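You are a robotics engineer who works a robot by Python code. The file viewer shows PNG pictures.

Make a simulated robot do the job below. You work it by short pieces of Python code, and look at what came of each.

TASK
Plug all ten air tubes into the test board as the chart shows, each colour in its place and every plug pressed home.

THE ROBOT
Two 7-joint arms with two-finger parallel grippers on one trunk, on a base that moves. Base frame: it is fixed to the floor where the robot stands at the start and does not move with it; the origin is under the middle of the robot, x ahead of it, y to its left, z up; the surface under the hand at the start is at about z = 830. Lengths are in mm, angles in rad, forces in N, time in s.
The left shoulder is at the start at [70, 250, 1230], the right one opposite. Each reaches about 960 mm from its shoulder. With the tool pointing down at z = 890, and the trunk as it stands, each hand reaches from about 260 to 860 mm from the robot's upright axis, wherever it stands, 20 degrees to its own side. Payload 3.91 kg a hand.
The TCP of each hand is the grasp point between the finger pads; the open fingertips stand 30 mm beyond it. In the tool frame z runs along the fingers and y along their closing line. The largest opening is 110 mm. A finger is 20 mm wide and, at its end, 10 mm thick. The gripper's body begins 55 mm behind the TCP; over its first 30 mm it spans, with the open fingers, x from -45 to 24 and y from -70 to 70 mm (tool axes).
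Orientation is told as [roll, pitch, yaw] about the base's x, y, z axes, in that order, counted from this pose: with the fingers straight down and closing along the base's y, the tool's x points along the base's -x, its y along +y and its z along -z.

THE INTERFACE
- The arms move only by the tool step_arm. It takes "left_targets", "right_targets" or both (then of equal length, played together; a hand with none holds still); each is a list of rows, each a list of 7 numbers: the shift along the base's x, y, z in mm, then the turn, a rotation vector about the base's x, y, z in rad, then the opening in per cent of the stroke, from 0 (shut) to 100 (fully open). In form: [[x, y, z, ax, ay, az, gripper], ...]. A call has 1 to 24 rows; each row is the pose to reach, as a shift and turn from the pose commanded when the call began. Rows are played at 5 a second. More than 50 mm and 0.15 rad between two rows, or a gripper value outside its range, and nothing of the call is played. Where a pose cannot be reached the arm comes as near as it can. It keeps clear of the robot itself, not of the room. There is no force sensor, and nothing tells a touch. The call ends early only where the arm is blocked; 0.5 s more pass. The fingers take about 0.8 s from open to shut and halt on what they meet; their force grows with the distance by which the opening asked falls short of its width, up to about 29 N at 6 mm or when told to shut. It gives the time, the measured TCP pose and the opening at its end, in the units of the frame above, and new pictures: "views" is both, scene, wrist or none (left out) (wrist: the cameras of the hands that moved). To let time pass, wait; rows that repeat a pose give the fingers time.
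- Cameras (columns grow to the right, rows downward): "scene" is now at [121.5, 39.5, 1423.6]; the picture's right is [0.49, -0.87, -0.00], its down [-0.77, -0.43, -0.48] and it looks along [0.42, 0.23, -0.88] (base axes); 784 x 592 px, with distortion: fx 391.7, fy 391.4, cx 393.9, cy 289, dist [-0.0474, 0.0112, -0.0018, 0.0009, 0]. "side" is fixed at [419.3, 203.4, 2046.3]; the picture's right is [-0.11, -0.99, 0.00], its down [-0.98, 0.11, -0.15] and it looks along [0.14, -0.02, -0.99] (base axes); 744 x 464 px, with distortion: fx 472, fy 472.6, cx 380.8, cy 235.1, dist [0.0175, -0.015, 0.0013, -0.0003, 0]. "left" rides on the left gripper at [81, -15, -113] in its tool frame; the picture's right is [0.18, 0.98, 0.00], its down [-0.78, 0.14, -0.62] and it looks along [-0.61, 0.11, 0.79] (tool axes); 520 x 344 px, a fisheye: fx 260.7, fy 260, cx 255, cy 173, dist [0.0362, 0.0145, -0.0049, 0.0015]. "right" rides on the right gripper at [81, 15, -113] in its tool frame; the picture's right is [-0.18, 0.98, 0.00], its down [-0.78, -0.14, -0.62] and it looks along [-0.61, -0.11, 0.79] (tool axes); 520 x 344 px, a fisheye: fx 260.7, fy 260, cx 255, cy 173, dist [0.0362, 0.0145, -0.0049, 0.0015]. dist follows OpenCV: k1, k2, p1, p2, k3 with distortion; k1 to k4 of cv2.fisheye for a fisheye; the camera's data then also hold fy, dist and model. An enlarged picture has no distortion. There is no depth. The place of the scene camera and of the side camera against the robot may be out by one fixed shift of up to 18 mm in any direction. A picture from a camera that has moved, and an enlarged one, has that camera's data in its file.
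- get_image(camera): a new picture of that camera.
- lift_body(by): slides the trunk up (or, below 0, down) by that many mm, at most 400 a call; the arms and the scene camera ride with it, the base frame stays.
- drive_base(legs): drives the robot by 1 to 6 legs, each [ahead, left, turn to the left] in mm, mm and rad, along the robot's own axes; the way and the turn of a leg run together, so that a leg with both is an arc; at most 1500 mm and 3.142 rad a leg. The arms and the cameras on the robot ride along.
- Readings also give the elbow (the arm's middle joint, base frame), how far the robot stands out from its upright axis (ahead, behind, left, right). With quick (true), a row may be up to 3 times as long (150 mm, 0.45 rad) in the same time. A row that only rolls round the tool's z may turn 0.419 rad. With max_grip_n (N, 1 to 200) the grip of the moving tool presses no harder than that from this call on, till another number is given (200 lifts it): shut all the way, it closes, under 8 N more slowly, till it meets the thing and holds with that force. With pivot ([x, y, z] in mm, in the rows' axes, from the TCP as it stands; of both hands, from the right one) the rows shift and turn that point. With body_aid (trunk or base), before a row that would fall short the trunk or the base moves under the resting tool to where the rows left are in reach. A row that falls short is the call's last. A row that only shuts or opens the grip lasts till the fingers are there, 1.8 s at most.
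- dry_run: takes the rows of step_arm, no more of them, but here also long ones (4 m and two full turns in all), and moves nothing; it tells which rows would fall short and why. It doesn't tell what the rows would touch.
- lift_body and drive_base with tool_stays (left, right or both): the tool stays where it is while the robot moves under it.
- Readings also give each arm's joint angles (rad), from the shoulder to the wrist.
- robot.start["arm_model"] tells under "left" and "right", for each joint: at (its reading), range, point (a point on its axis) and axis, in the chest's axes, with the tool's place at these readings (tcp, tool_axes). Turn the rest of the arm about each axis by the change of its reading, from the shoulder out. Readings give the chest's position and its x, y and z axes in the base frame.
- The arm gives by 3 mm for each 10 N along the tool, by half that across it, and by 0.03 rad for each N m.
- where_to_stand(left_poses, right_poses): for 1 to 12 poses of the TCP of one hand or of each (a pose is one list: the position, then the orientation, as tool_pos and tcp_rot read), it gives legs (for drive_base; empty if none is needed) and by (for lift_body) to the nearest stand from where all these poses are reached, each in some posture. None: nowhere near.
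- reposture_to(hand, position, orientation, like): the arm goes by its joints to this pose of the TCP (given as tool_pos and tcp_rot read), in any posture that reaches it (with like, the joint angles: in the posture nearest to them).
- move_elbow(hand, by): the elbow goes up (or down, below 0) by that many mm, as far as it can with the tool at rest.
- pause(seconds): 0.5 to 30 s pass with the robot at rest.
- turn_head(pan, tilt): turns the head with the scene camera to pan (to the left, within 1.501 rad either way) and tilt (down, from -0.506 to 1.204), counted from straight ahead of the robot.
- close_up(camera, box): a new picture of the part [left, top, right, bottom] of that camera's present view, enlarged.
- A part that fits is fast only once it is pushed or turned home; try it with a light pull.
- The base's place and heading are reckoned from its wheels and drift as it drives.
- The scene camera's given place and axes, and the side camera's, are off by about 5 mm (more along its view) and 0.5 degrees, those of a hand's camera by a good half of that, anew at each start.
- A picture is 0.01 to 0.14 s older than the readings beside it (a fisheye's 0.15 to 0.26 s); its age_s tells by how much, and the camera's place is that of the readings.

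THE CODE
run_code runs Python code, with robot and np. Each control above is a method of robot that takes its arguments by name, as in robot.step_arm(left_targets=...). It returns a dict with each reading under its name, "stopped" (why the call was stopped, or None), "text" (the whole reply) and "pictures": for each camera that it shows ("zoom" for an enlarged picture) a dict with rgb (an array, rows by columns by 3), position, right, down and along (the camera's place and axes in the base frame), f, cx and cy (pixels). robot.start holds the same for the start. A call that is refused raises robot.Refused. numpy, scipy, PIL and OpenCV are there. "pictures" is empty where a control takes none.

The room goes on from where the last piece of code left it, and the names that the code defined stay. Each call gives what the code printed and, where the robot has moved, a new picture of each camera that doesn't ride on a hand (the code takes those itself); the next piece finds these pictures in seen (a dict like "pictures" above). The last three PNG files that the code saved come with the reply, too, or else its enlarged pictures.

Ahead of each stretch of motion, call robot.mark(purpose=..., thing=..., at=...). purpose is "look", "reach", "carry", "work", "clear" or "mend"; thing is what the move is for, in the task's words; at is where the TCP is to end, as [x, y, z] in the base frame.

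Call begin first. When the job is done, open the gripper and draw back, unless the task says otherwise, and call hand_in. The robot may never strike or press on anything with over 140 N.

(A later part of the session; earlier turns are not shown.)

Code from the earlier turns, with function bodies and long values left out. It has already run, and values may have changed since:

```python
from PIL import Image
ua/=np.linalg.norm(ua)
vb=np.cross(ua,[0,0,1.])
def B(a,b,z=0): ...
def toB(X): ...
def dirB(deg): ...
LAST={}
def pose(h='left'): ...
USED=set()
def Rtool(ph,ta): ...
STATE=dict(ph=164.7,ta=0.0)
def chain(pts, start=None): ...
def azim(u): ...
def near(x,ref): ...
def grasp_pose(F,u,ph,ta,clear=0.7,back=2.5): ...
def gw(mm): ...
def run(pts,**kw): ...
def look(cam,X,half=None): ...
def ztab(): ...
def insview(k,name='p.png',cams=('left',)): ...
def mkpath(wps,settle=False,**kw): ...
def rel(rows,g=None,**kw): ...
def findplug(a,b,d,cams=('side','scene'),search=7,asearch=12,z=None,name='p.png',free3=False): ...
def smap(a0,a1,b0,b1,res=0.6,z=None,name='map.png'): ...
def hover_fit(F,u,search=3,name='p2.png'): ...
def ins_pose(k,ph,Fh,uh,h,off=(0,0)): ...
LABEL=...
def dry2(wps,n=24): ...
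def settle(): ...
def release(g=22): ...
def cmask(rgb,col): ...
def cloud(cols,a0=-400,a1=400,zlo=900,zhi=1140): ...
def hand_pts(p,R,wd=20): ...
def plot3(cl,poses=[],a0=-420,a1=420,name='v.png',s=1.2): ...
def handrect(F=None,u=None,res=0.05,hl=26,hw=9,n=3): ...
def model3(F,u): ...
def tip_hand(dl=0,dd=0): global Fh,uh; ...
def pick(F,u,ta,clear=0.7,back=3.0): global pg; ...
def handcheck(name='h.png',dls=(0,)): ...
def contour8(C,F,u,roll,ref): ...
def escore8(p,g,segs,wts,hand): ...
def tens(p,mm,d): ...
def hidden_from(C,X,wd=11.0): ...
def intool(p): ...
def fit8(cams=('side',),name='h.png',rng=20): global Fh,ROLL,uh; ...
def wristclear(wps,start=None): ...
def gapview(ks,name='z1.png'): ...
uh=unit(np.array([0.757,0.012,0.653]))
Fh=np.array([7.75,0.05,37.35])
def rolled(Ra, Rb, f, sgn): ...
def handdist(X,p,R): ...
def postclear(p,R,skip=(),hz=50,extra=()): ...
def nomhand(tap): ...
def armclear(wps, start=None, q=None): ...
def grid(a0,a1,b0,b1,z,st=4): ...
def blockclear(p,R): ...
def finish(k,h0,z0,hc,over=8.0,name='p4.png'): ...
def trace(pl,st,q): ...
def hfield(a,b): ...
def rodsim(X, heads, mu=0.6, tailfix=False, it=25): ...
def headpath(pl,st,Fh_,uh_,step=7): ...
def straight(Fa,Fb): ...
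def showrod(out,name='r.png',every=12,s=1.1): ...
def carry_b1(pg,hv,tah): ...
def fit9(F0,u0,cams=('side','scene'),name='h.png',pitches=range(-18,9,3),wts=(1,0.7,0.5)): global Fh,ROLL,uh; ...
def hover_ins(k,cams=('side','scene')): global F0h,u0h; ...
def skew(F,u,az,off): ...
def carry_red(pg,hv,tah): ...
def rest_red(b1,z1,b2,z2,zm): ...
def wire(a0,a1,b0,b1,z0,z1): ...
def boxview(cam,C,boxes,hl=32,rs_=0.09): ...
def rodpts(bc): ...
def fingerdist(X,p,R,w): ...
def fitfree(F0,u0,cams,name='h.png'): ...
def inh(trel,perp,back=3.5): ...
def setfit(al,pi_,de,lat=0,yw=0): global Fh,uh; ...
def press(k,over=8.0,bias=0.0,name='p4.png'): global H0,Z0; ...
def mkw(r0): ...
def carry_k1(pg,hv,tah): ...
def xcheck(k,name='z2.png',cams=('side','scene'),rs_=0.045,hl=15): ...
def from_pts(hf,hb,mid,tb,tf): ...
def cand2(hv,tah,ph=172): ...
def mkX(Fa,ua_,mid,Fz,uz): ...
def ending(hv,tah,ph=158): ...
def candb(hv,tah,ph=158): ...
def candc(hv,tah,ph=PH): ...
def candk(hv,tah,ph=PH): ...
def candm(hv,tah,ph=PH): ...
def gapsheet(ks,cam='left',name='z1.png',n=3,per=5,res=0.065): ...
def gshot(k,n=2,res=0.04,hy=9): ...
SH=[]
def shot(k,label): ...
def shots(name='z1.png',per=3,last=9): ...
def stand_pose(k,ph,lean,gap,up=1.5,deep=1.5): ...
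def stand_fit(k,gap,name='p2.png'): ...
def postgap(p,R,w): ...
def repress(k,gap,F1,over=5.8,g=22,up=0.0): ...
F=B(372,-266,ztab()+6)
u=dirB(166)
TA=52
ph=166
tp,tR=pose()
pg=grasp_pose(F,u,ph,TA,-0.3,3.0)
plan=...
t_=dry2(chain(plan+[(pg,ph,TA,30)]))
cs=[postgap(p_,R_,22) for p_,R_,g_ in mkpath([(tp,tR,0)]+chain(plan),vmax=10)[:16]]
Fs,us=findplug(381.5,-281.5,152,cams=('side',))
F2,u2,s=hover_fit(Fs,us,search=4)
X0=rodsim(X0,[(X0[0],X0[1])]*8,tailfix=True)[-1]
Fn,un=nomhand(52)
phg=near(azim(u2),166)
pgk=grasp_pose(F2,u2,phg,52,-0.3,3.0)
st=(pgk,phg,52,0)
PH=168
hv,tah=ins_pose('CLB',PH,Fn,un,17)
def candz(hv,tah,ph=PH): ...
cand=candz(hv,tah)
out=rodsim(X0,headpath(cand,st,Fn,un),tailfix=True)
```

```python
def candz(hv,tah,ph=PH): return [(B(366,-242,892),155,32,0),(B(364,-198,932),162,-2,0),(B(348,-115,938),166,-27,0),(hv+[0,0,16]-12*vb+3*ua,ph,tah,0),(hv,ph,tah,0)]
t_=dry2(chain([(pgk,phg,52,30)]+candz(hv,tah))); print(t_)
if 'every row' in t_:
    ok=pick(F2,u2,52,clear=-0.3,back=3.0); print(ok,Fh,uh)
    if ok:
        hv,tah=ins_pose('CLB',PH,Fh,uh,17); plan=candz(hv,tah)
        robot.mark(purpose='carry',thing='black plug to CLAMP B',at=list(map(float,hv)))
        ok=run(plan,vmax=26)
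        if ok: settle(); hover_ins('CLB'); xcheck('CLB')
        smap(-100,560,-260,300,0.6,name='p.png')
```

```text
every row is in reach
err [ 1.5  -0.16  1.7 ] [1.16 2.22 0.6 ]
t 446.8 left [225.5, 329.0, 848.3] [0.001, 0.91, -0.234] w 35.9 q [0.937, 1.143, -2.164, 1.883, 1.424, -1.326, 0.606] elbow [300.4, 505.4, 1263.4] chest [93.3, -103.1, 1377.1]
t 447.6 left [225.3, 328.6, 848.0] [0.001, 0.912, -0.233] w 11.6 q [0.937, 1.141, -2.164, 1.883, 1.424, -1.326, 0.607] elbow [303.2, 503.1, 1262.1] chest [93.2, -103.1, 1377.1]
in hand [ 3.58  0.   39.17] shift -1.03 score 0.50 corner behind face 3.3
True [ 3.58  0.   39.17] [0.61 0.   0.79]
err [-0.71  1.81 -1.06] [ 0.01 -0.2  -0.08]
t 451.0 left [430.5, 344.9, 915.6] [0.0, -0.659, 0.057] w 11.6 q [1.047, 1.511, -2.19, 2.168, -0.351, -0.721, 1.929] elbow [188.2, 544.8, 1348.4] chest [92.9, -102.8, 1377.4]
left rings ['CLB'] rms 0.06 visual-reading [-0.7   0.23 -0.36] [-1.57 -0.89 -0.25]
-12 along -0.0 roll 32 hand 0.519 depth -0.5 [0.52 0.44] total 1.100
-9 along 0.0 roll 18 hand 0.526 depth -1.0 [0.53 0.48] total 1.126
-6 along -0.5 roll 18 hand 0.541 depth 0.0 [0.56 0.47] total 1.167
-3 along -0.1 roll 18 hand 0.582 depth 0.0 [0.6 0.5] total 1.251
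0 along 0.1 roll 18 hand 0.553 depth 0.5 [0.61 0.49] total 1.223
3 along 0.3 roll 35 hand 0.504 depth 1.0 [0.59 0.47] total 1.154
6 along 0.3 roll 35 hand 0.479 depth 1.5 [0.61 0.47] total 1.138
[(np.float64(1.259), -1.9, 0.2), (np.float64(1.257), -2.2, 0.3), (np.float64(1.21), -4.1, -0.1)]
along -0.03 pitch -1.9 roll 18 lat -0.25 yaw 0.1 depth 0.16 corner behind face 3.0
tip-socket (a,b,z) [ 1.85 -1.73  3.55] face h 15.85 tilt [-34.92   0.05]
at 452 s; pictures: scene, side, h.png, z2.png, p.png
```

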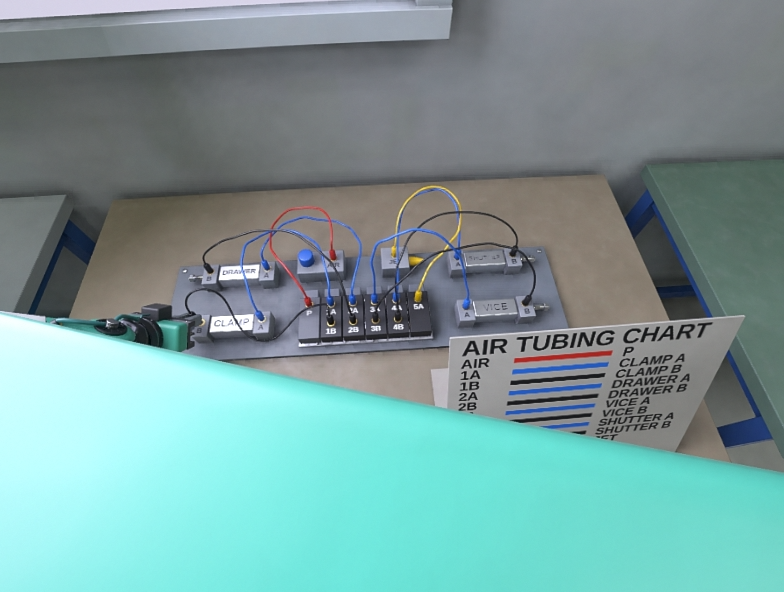

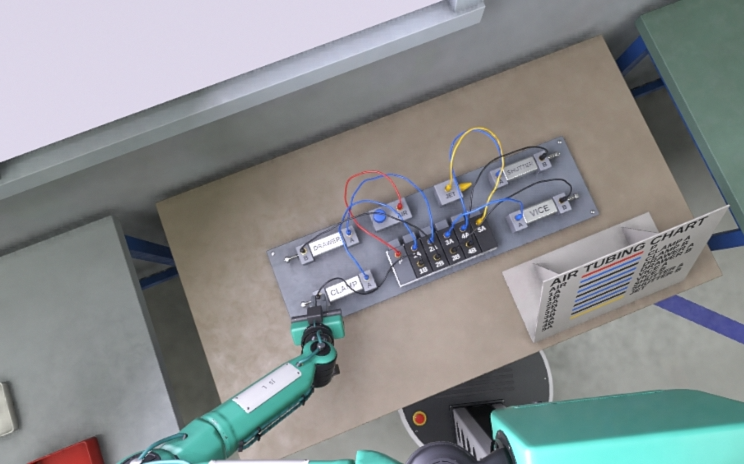

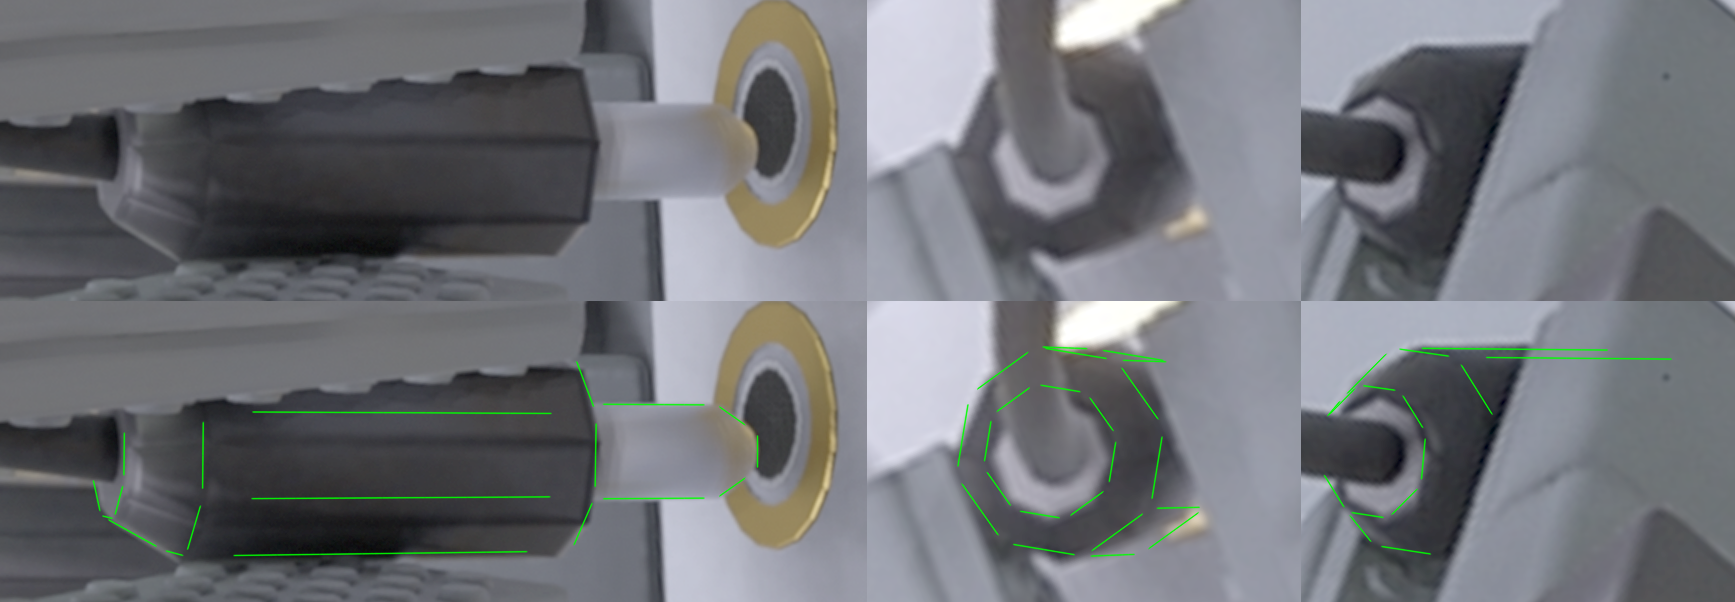

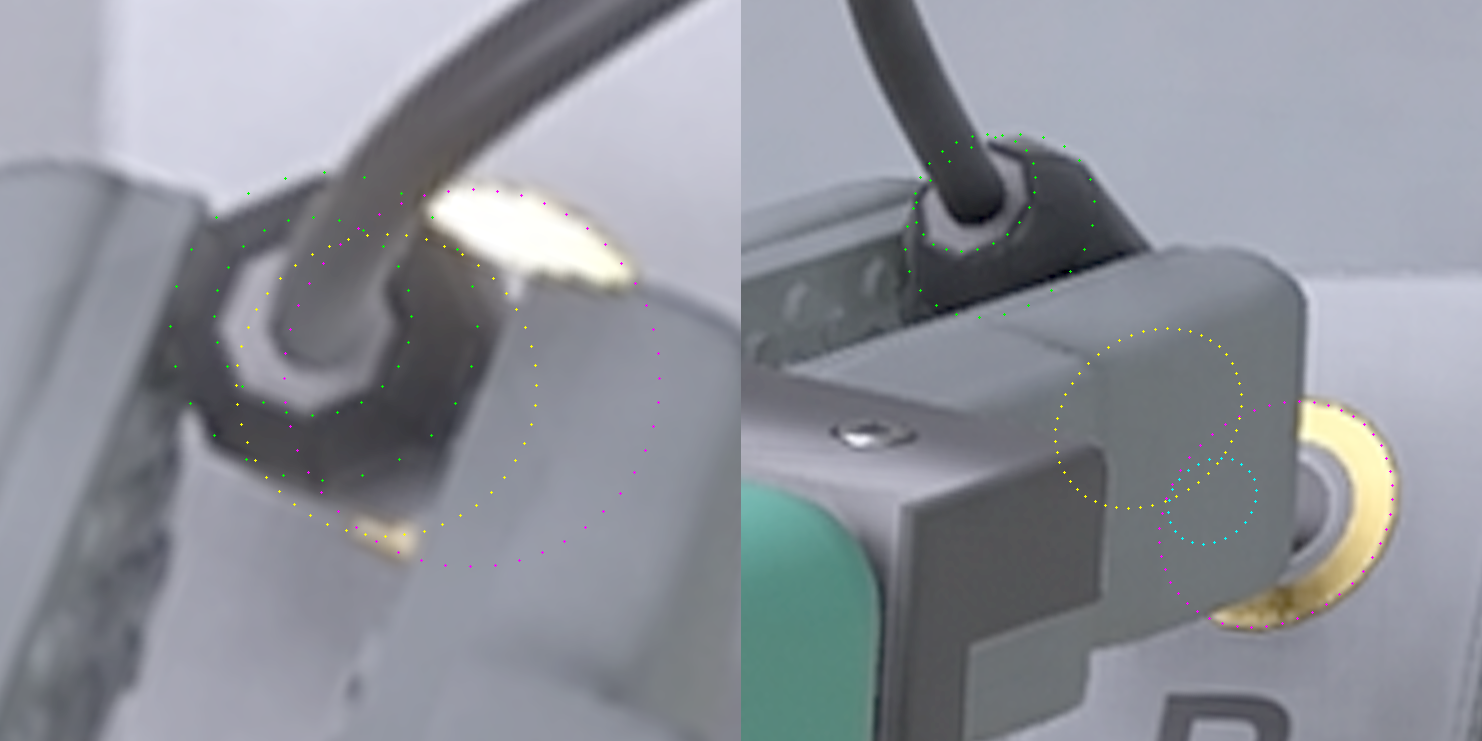

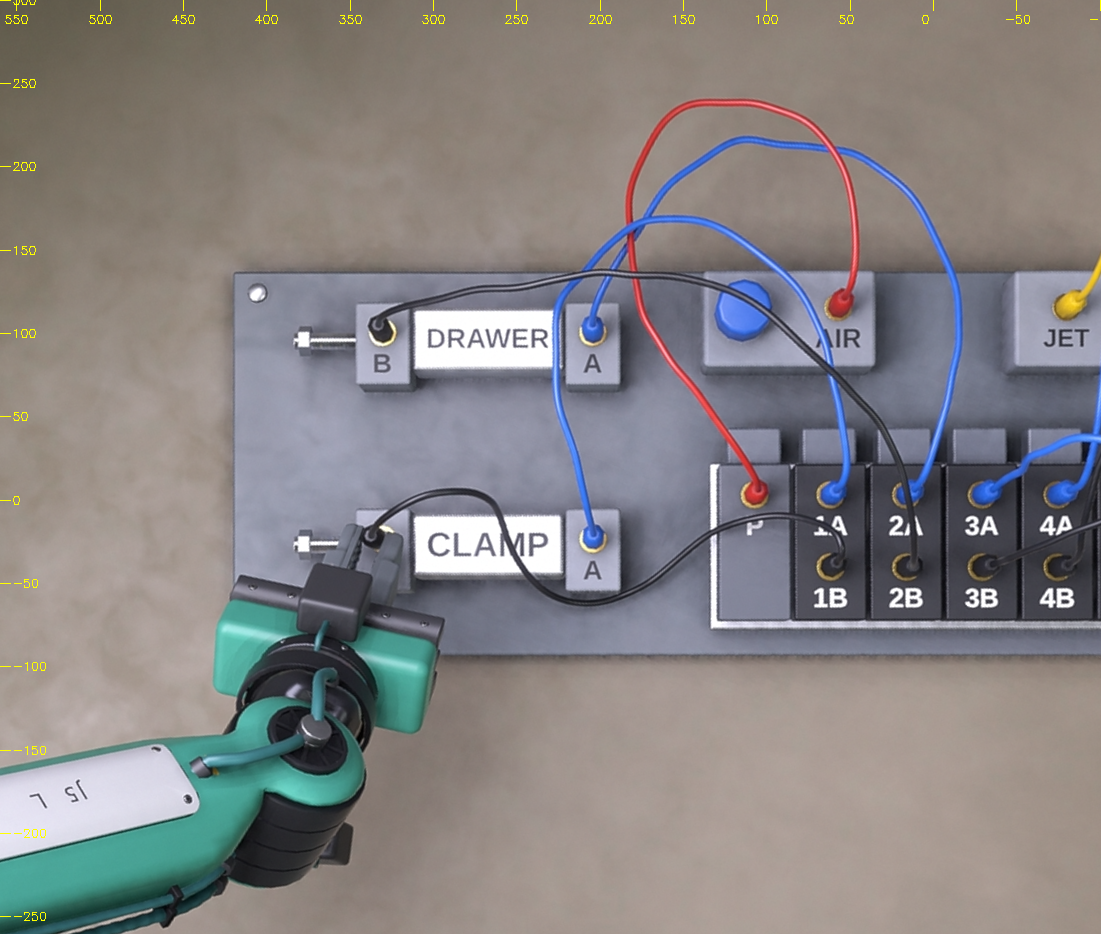

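```python
def finish(k,h0,z0,hc,over=8.0,name='p4.png'):
    rel([[0,0,x-hc] for x in (2,-2.5,-over+1.5,-over)]); USED.add(k); hn=h0+pose()[0][2]-z0; print('face height by reading %.2f'%hn); SH.clear(); shot(k,'pressed')
    if hn>2.2 or hn<-2.8: settle(); insview(k,name); shots(); return False
    robot.mark(purpose='work',thing='light pull on the plug in '+LABEL.get(k,k),at=list(map(float,pose()[0])))
    rel([[0,0,over*0.6],[0,0,over+0.2],[0,0,over+0.7],[0,0,over+0.7],[0,0,over+0.7]]); shot(k,'pull'); shots(); insview(k,name); return True
setfit(0.0,-1.5,0.2,-0.25,0.1); insview('CLB')
ok=press('CLB',over=7.2); print(ok)
```

```text
tip-socket (a,b,z) [ 1.79 -1.48  3.5 ] face h 15.80 tilt [-27.22   0.13]
t 452.8 left [430.5, 342.0, 909.1] [0.009, -0.691, 0.051] w 11.6 q [1.018, 1.48, -2.194, 2.149, -0.429, -0.757, 1.998] elbow [197.5, 540.9, 1340.9] chest [93.0, -103.9, 1379.2]
lead-in face height 9.58
t 454.1 left [430.4, 342.9, 899.7] [0.012, -0.704, 0.051] w 11.6 q [0.909, 1.457, -2.103, 2.121, -0.466, -0.77, 2.032] elbow [204.8, 541.4, 1334.2] chest [92.4, -104.8, 1379.4]
face height by reading 0.18
t 455.1 left [430.8, 342.1, 900.3] [0.006, -0.682, 0.052] w 11.6 q [0.918, 1.466, -2.1, 2.128, -0.429, -0.754, 2.002] elbow [201.4, 544.7, 1335.1] chest [94.0, -103.2, 1379.0]
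tip-socket (a,b,z) [ -0.95  -0.17 -11.23] face h 1.07 tilt [-3.32  6.23]
True
at 455 s; pictures: scene, side, p.png, z1.png, p4.png
```

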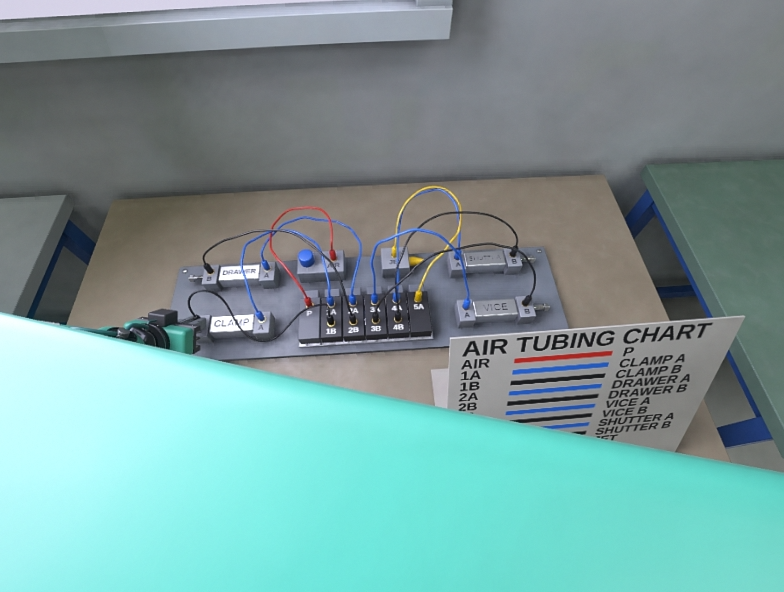

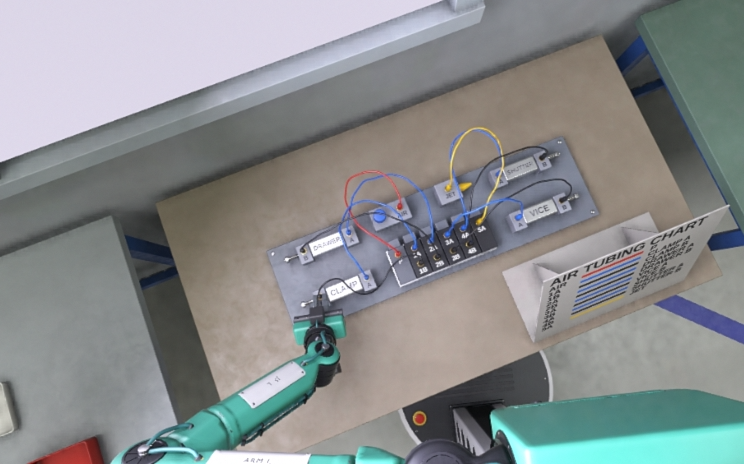

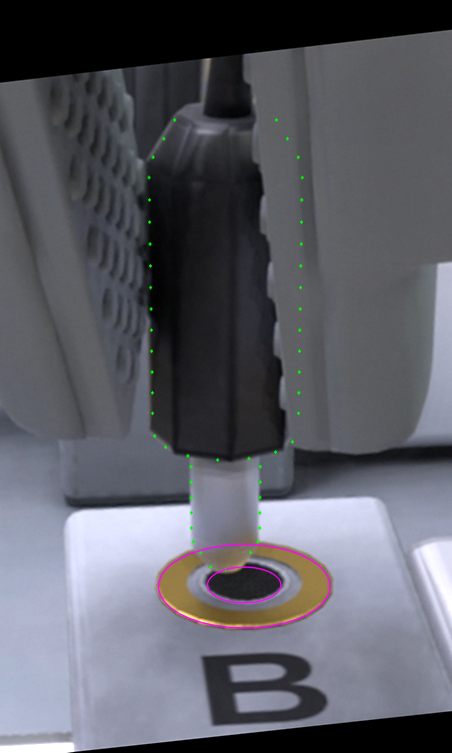

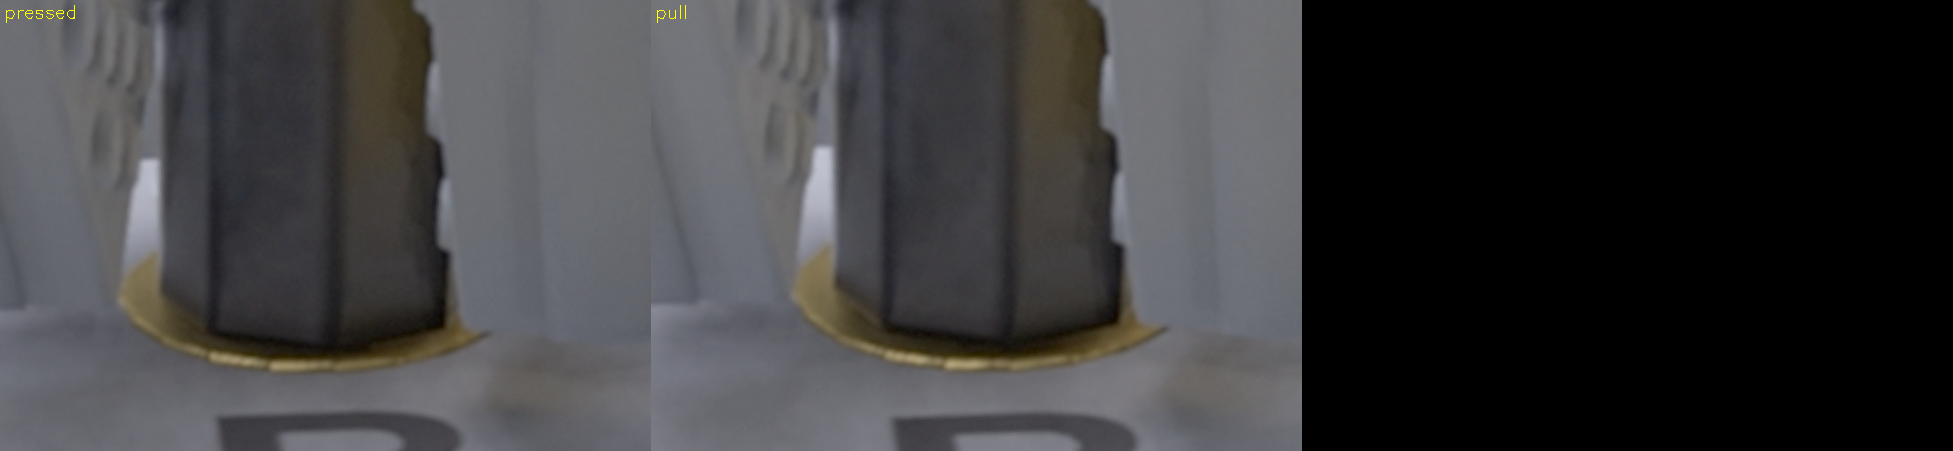

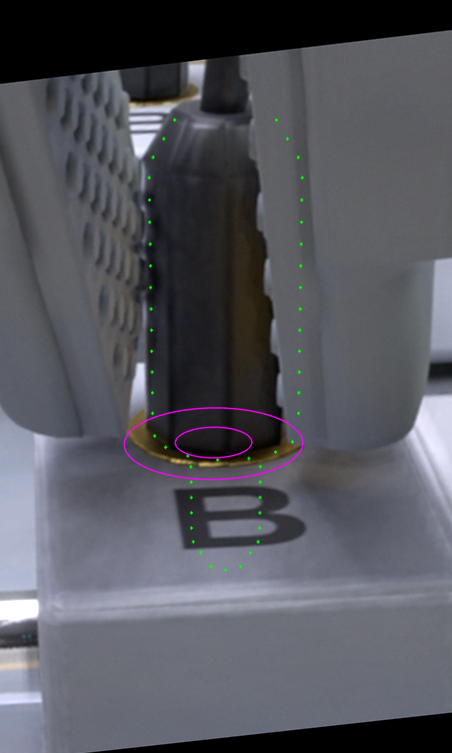

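```python
r0=release(22); settle(); shot('CLB','released'); shots()
gapsheet(['CLB','DRB','DRA','CLA','AIR','P','1B','1A','2B','2A'],name='z2.png')
tp,tR=pose(); PH=176; pg,ta=stand_pose('CLA',PH,40,0.9,up=2.5,deep=1.5); Rg=Rtool(PH,ta)
plan=[r0,(B(270,-92,935),172,-40,gw(22)),(pg-40*Rg[:,2]+[0,0,3],PH,ta,gw(22)),(pg-16*Rg[:,2],PH,ta,gw(22)),(pg,PH,ta,gw(22))]
q=trace(plan,(tp,168,STATE['ta'],gw(22)),LAST['left_joint angles']); t_=dry2(chain(plan)); print(t_)
cs=[postgap(p_,R_,22) for p_,R_,g_ in mkpath([(tp,tR,0)]+chain(plan),vmax=12)]; print(cs)
Image.fromarray(robot.get_image(camera='left')['pictures']['left']['rgb'][::-1,::-1]).resize((1300,860)).save('p.png')
```

```text
t 455.7 left [430.8, 341.3, 901.0] [0.009, -0.69, 0.051] w 21.6 q [0.916, 1.466, -2.1, 2.131, -0.442, -0.759, 2.009] elbow [201.3, 540.1, 1333.9] chest [94.7, -104.9, 1378.9]
[334. -71. 936.] 168 -39 q [ 0.93  1.58 -2.1   2.24 -0.42 -0.74  1.94] margin 0.28 j4 worst 0 elbow [ 593. -249. 1364.] wrist [ 359. -189. 1083.]
[270. -92. 935.] 172 -40 q [ 0.89  1.4  -2.12  2.33 -0.38 -1.05  1.99] margin 0.19 j4 worst 0 elbow [ 570. -199. 1319.] wrist [ 287. -213. 1081.]
[207. -72. 936.] 176 -40 q [ 0.92  1.19 -2.05  2.33 -0.21 -1.27  1.99] margin 0.18 j4 worst 0 elbow [ 528. -144. 1274.] wrist [ 216. -194. 1082.]
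[206. -56. 915.] 176 -40 q [ 0.91  1.16 -2.05  2.25 -0.2  -1.22  2.01] margin 0.22 j4 worst 0 elbow [ 520. -136. 1266.] wrist [ 215. -178. 1060.]
[205. -46. 902.] 176 -40 q [ 0.91  1.14 -2.04  2.21 -0.19 -1.2   2.02] margin 0.31 j4 worst 0 elbow [ 515. -131. 1261.] wrist [ 214. -168. 1048.]
every row is in reach
[(4.1, 'CLB'), (6.1, 'CLB'), (13.2, 'CLB'), (16.3, 'CLB'), (18.6, 'CLB'), (20.4, 'CLB'), (24.8, 'CLB'), (32.7, 'CLB'), (41.3, 'CLB'), (49.7, 'CLB'), (44.1, 'CLA'), (35.6, 'CLA'), (28.5, 'CLA'), (23.7, 'CLA'), (20.2, 'CLA'), (16.7, 'CLA'), (11.2, 'CLA'), (5.6, 'CLA'), (5.6, 'CLA'), (5.6, 'CLA')]
at 456 s; pictures: scene, side, z1.png, z2.png, p.png
```

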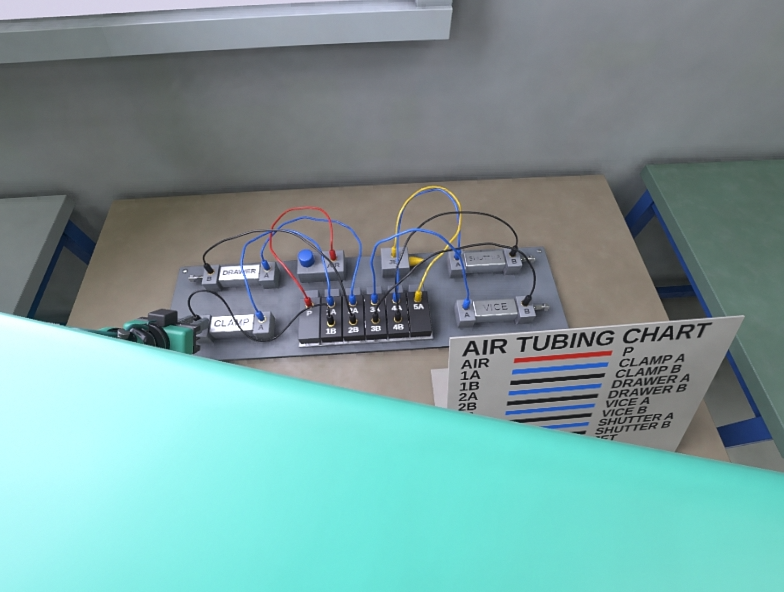

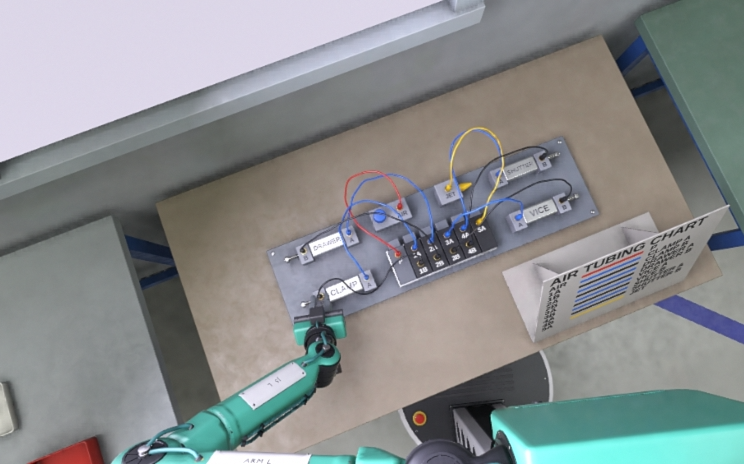

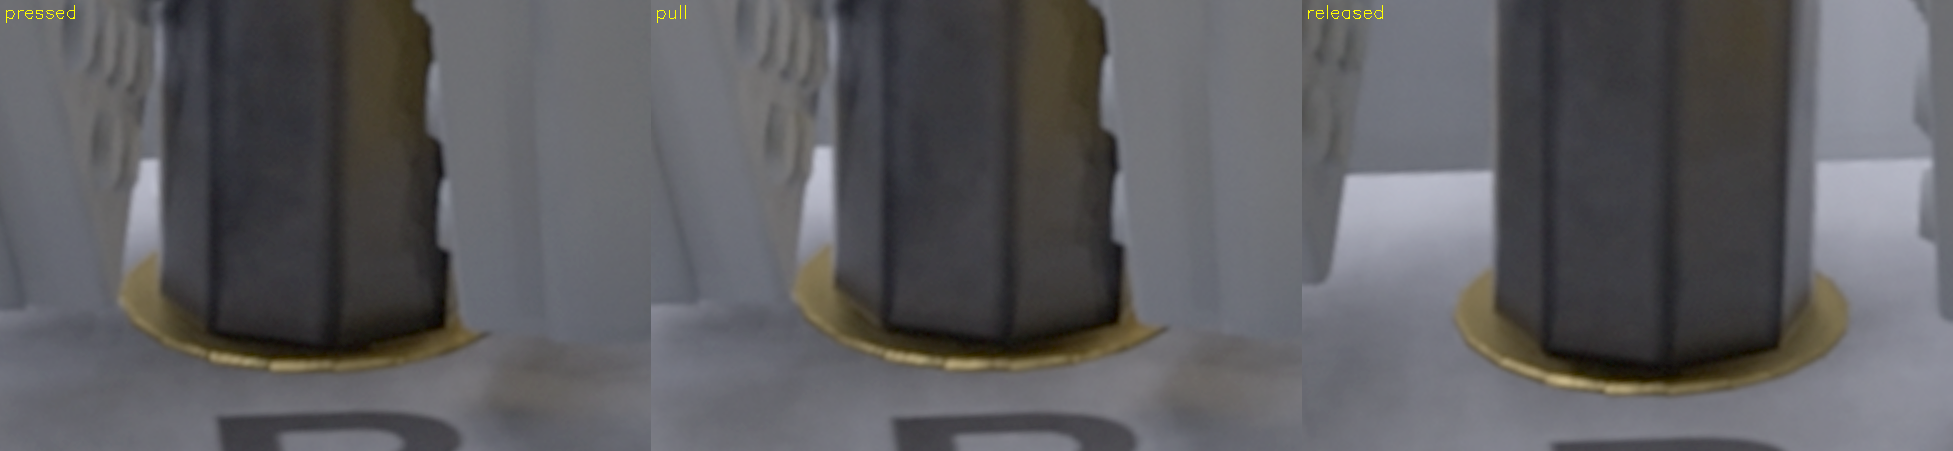

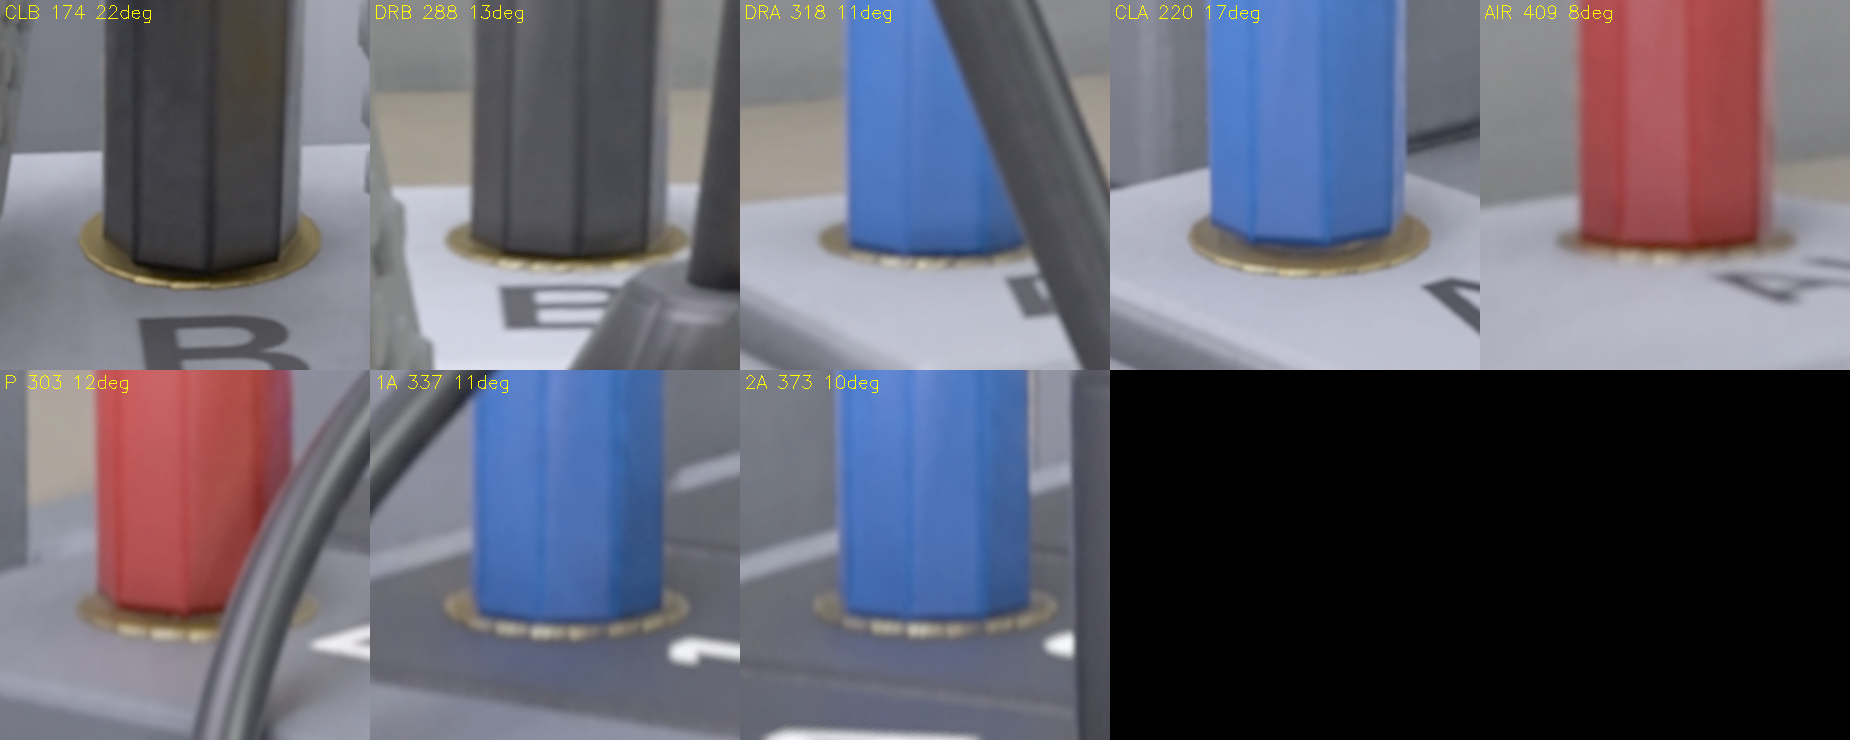

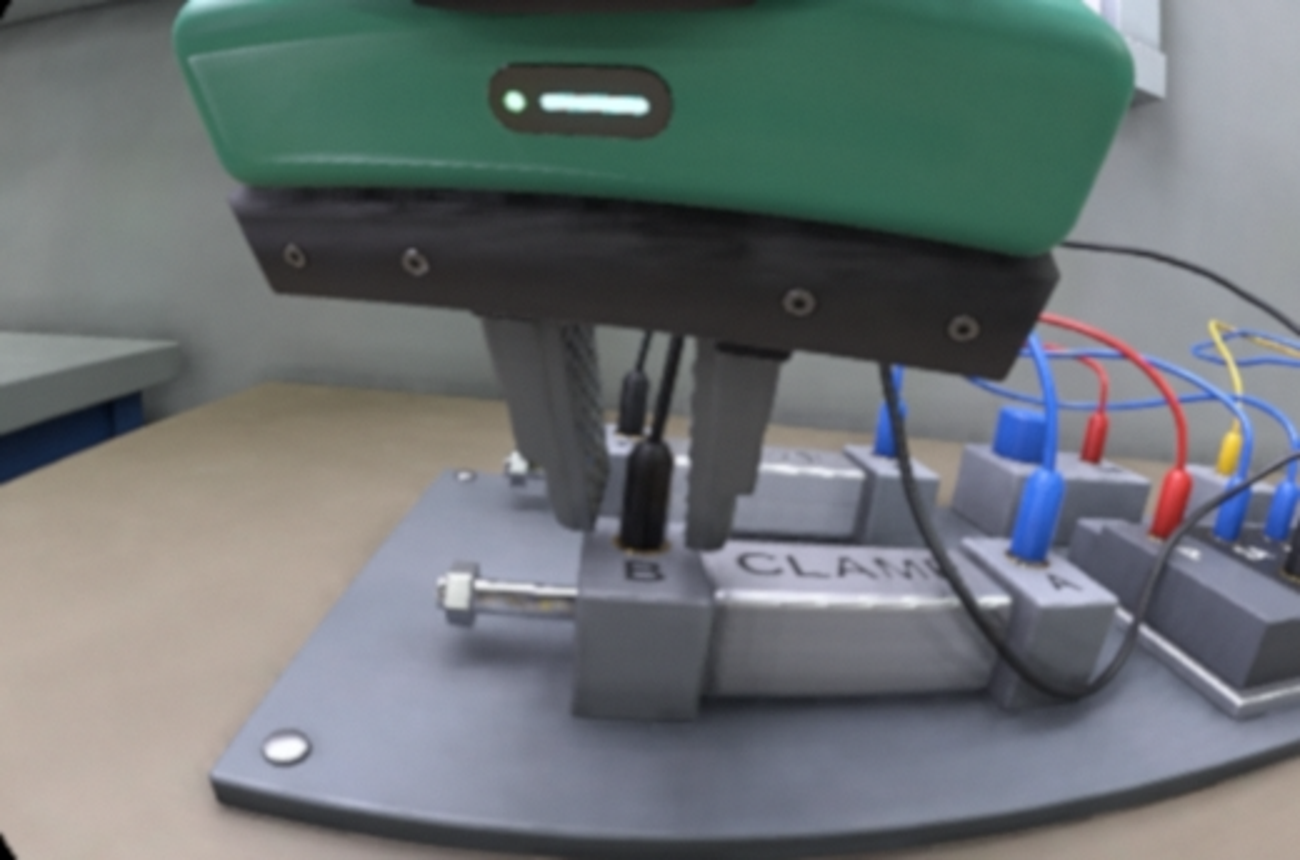

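```python
robot.mark(purpose='mend',thing='blue plug standing proud in CLAMP A',at=list(map(float,pg)))
ok=run(plan,vmax=22,settle=True); settle()
F1,u1,s=stand_fit('CLA',0.9); gapsheet(['AIR','DRA','P','1A','CLB'],name='z2.png')
Image.fromarray(robot.get_image(camera='left')['pictures']['left']['rgb'][::-1,::-1]).resize((1300,860)).save('p.png')
```

```text
err [ 1.21  0.29 -0.7 ] [-1.76  4.88 -0.34]
t 459.2 left [466.0, 222.9, 901.6] [-0.001, -0.693, 0.197] w 21.6 q [0.909, 1.14, -2.04, 2.215, -0.192, -1.203, 2.011] elbow [302.6, 500.5, 1259.8] chest [94.6, -105.5, 1378.5]
CLA face in tool [ 6.91 -1.03 38.02] by reading [ 7.24  0.2  38.42] score 0.51 corner behind face 4.2
at 460 s; pictures: scene, side, p2.png, z2.png, p.png
```

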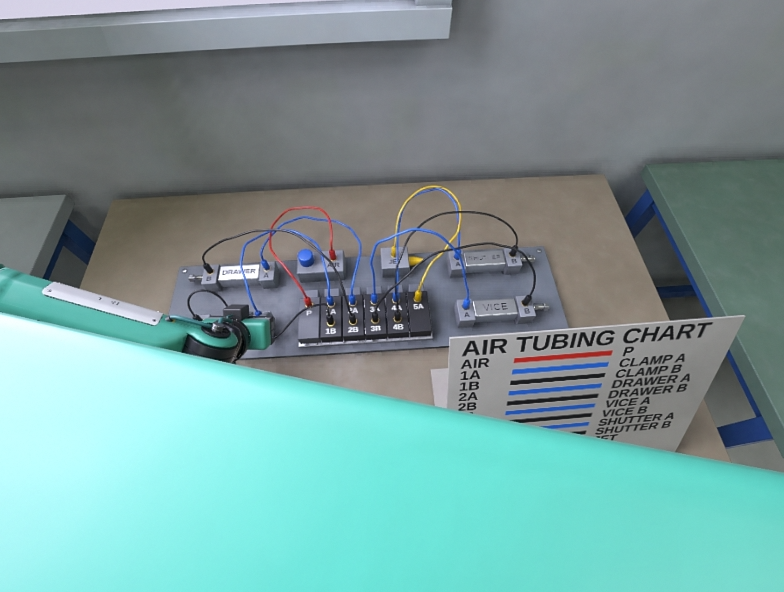

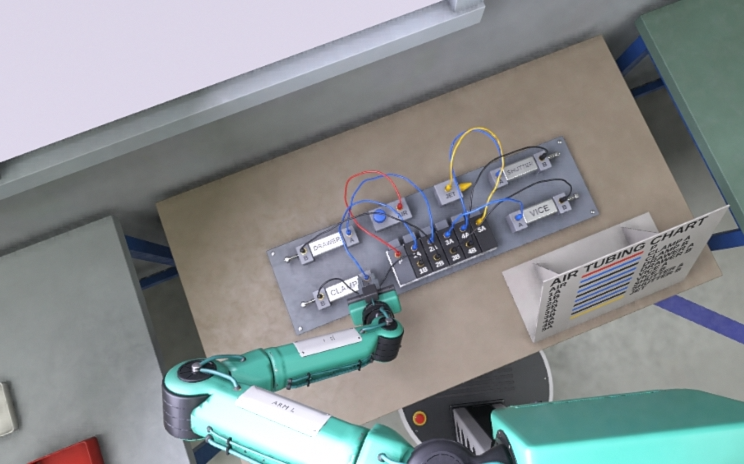

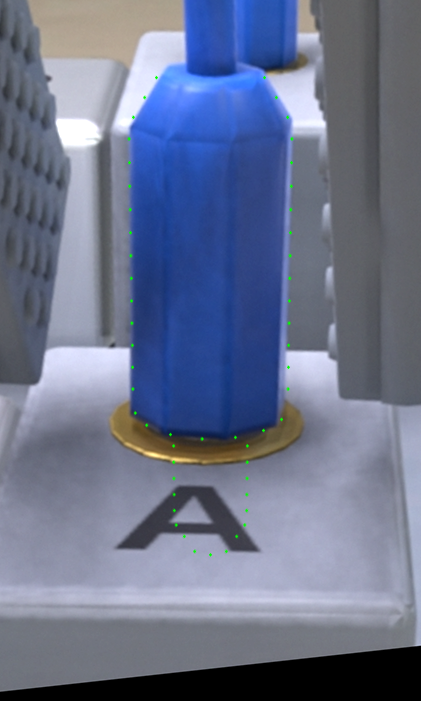

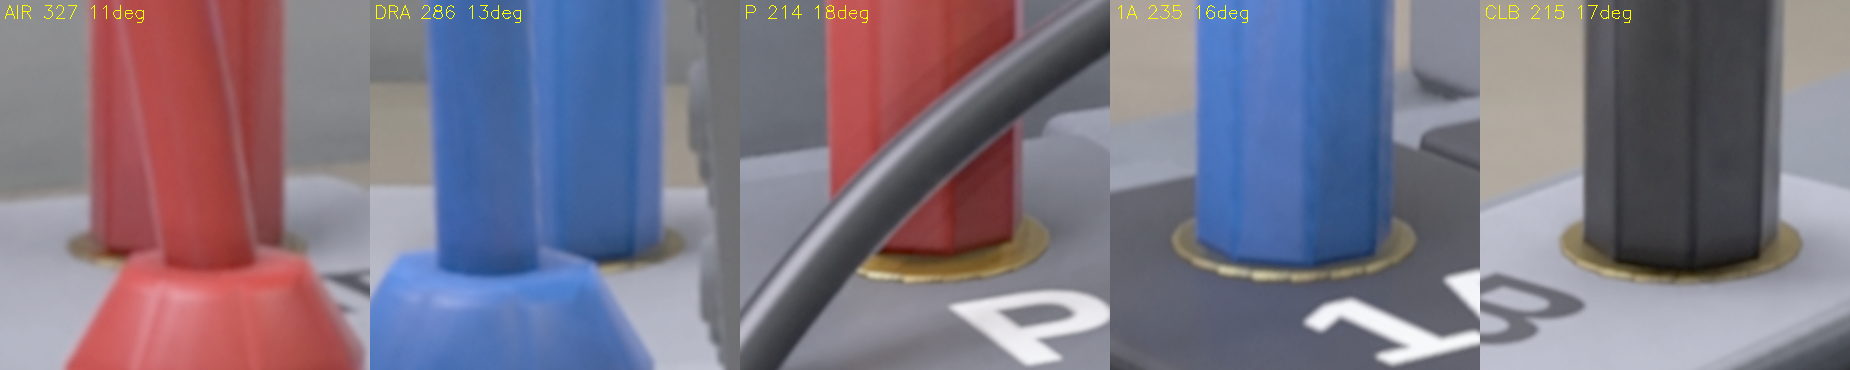

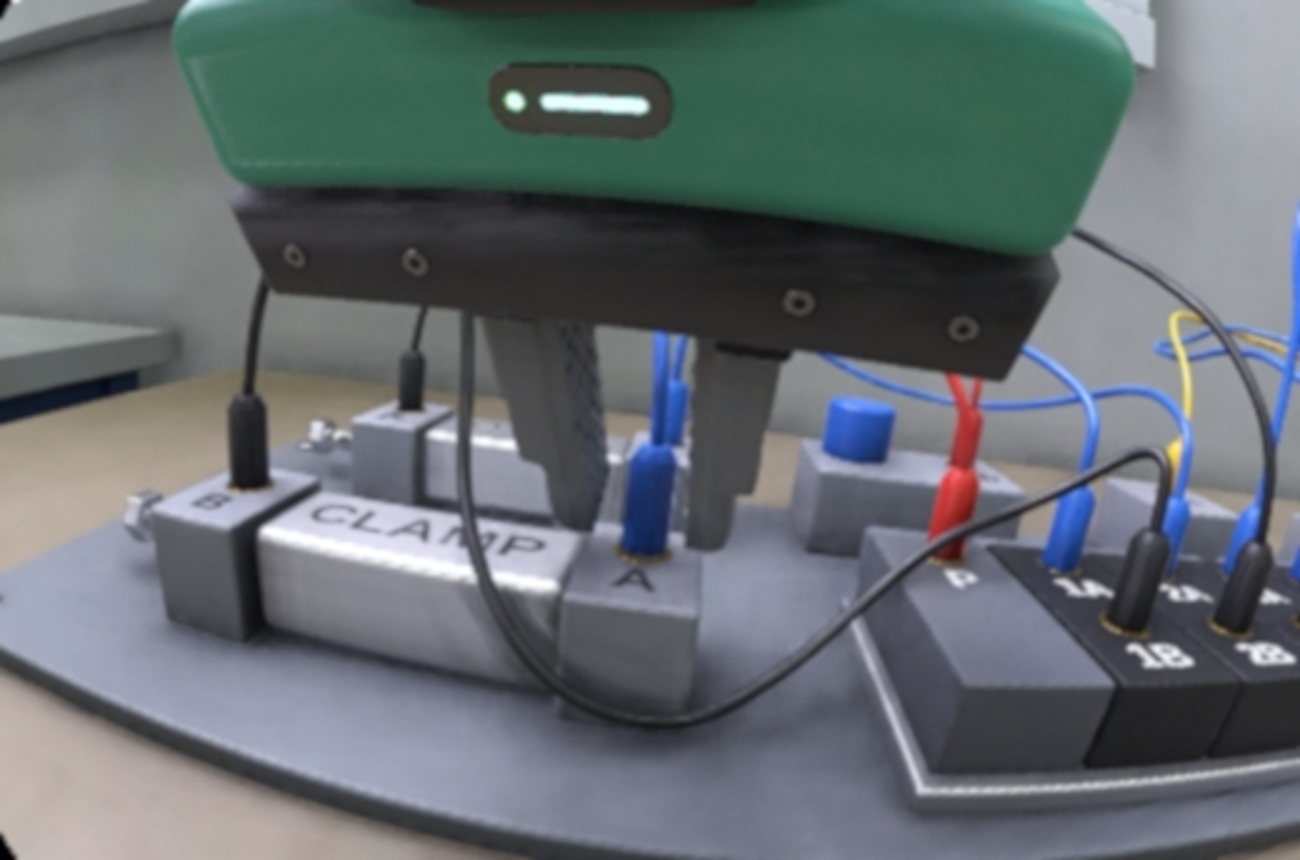

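```python
ok=repress('CLA',0.9,F1,g=22); print(ok)
# triangulate the black tube in front of P: side-camera trace x hand-camera picture
smap(40,200,-90,50,0.15,name='p.png')
ph_=look('left',B(110,-15,895),60); Image.fromarray(ph_['rgb']).save('p2.png'); print(ph_['rgb'].shape)
```

```text
t 460.4 left [465.8, 222.4, 901.9] [0.001, -0.701, 0.196] w 11.1 q [0.904, 1.138, -2.04, 2.217, -0.202, -1.211, 2.014] elbow [303.0, 503.3, 1258.2] chest [94.8, -105.4, 1378.5]
t 461.3 left [463.5, 223.1, 901.5] [0.004, -0.716, 0.196] w 11.1 q [0.894, 1.129, -2.037, 2.208, -0.22, -1.223, 2.023] elbow [302.2, 503.1, 1255.9] chest [92.8, -104.9, 1379.5]
t 461.9 left [463.8, 223.2, 901.7] [0.001, -0.706, 0.195] w 11.1 q [0.897, 1.134, -2.035, 2.213, -0.209, -1.218, 2.016] elbow [300.1, 501.6, 1256.8] chest [93.3, -104.1, 1378.9]
t 462.5 left [464.7, 221.0, 900.8] [-0.008, -0.697, 0.202] w 22.6 q [0.899, 1.138, -2.033, 2.213, -0.199, -1.204, 2.016] elbow [301.2, 500.1, 1256.1] chest [93.6, -104.4, 1379.1]
True
(520, 520, 3)
at 463 s; pictures: scene, side, z1.png, p.png, p2.png
```

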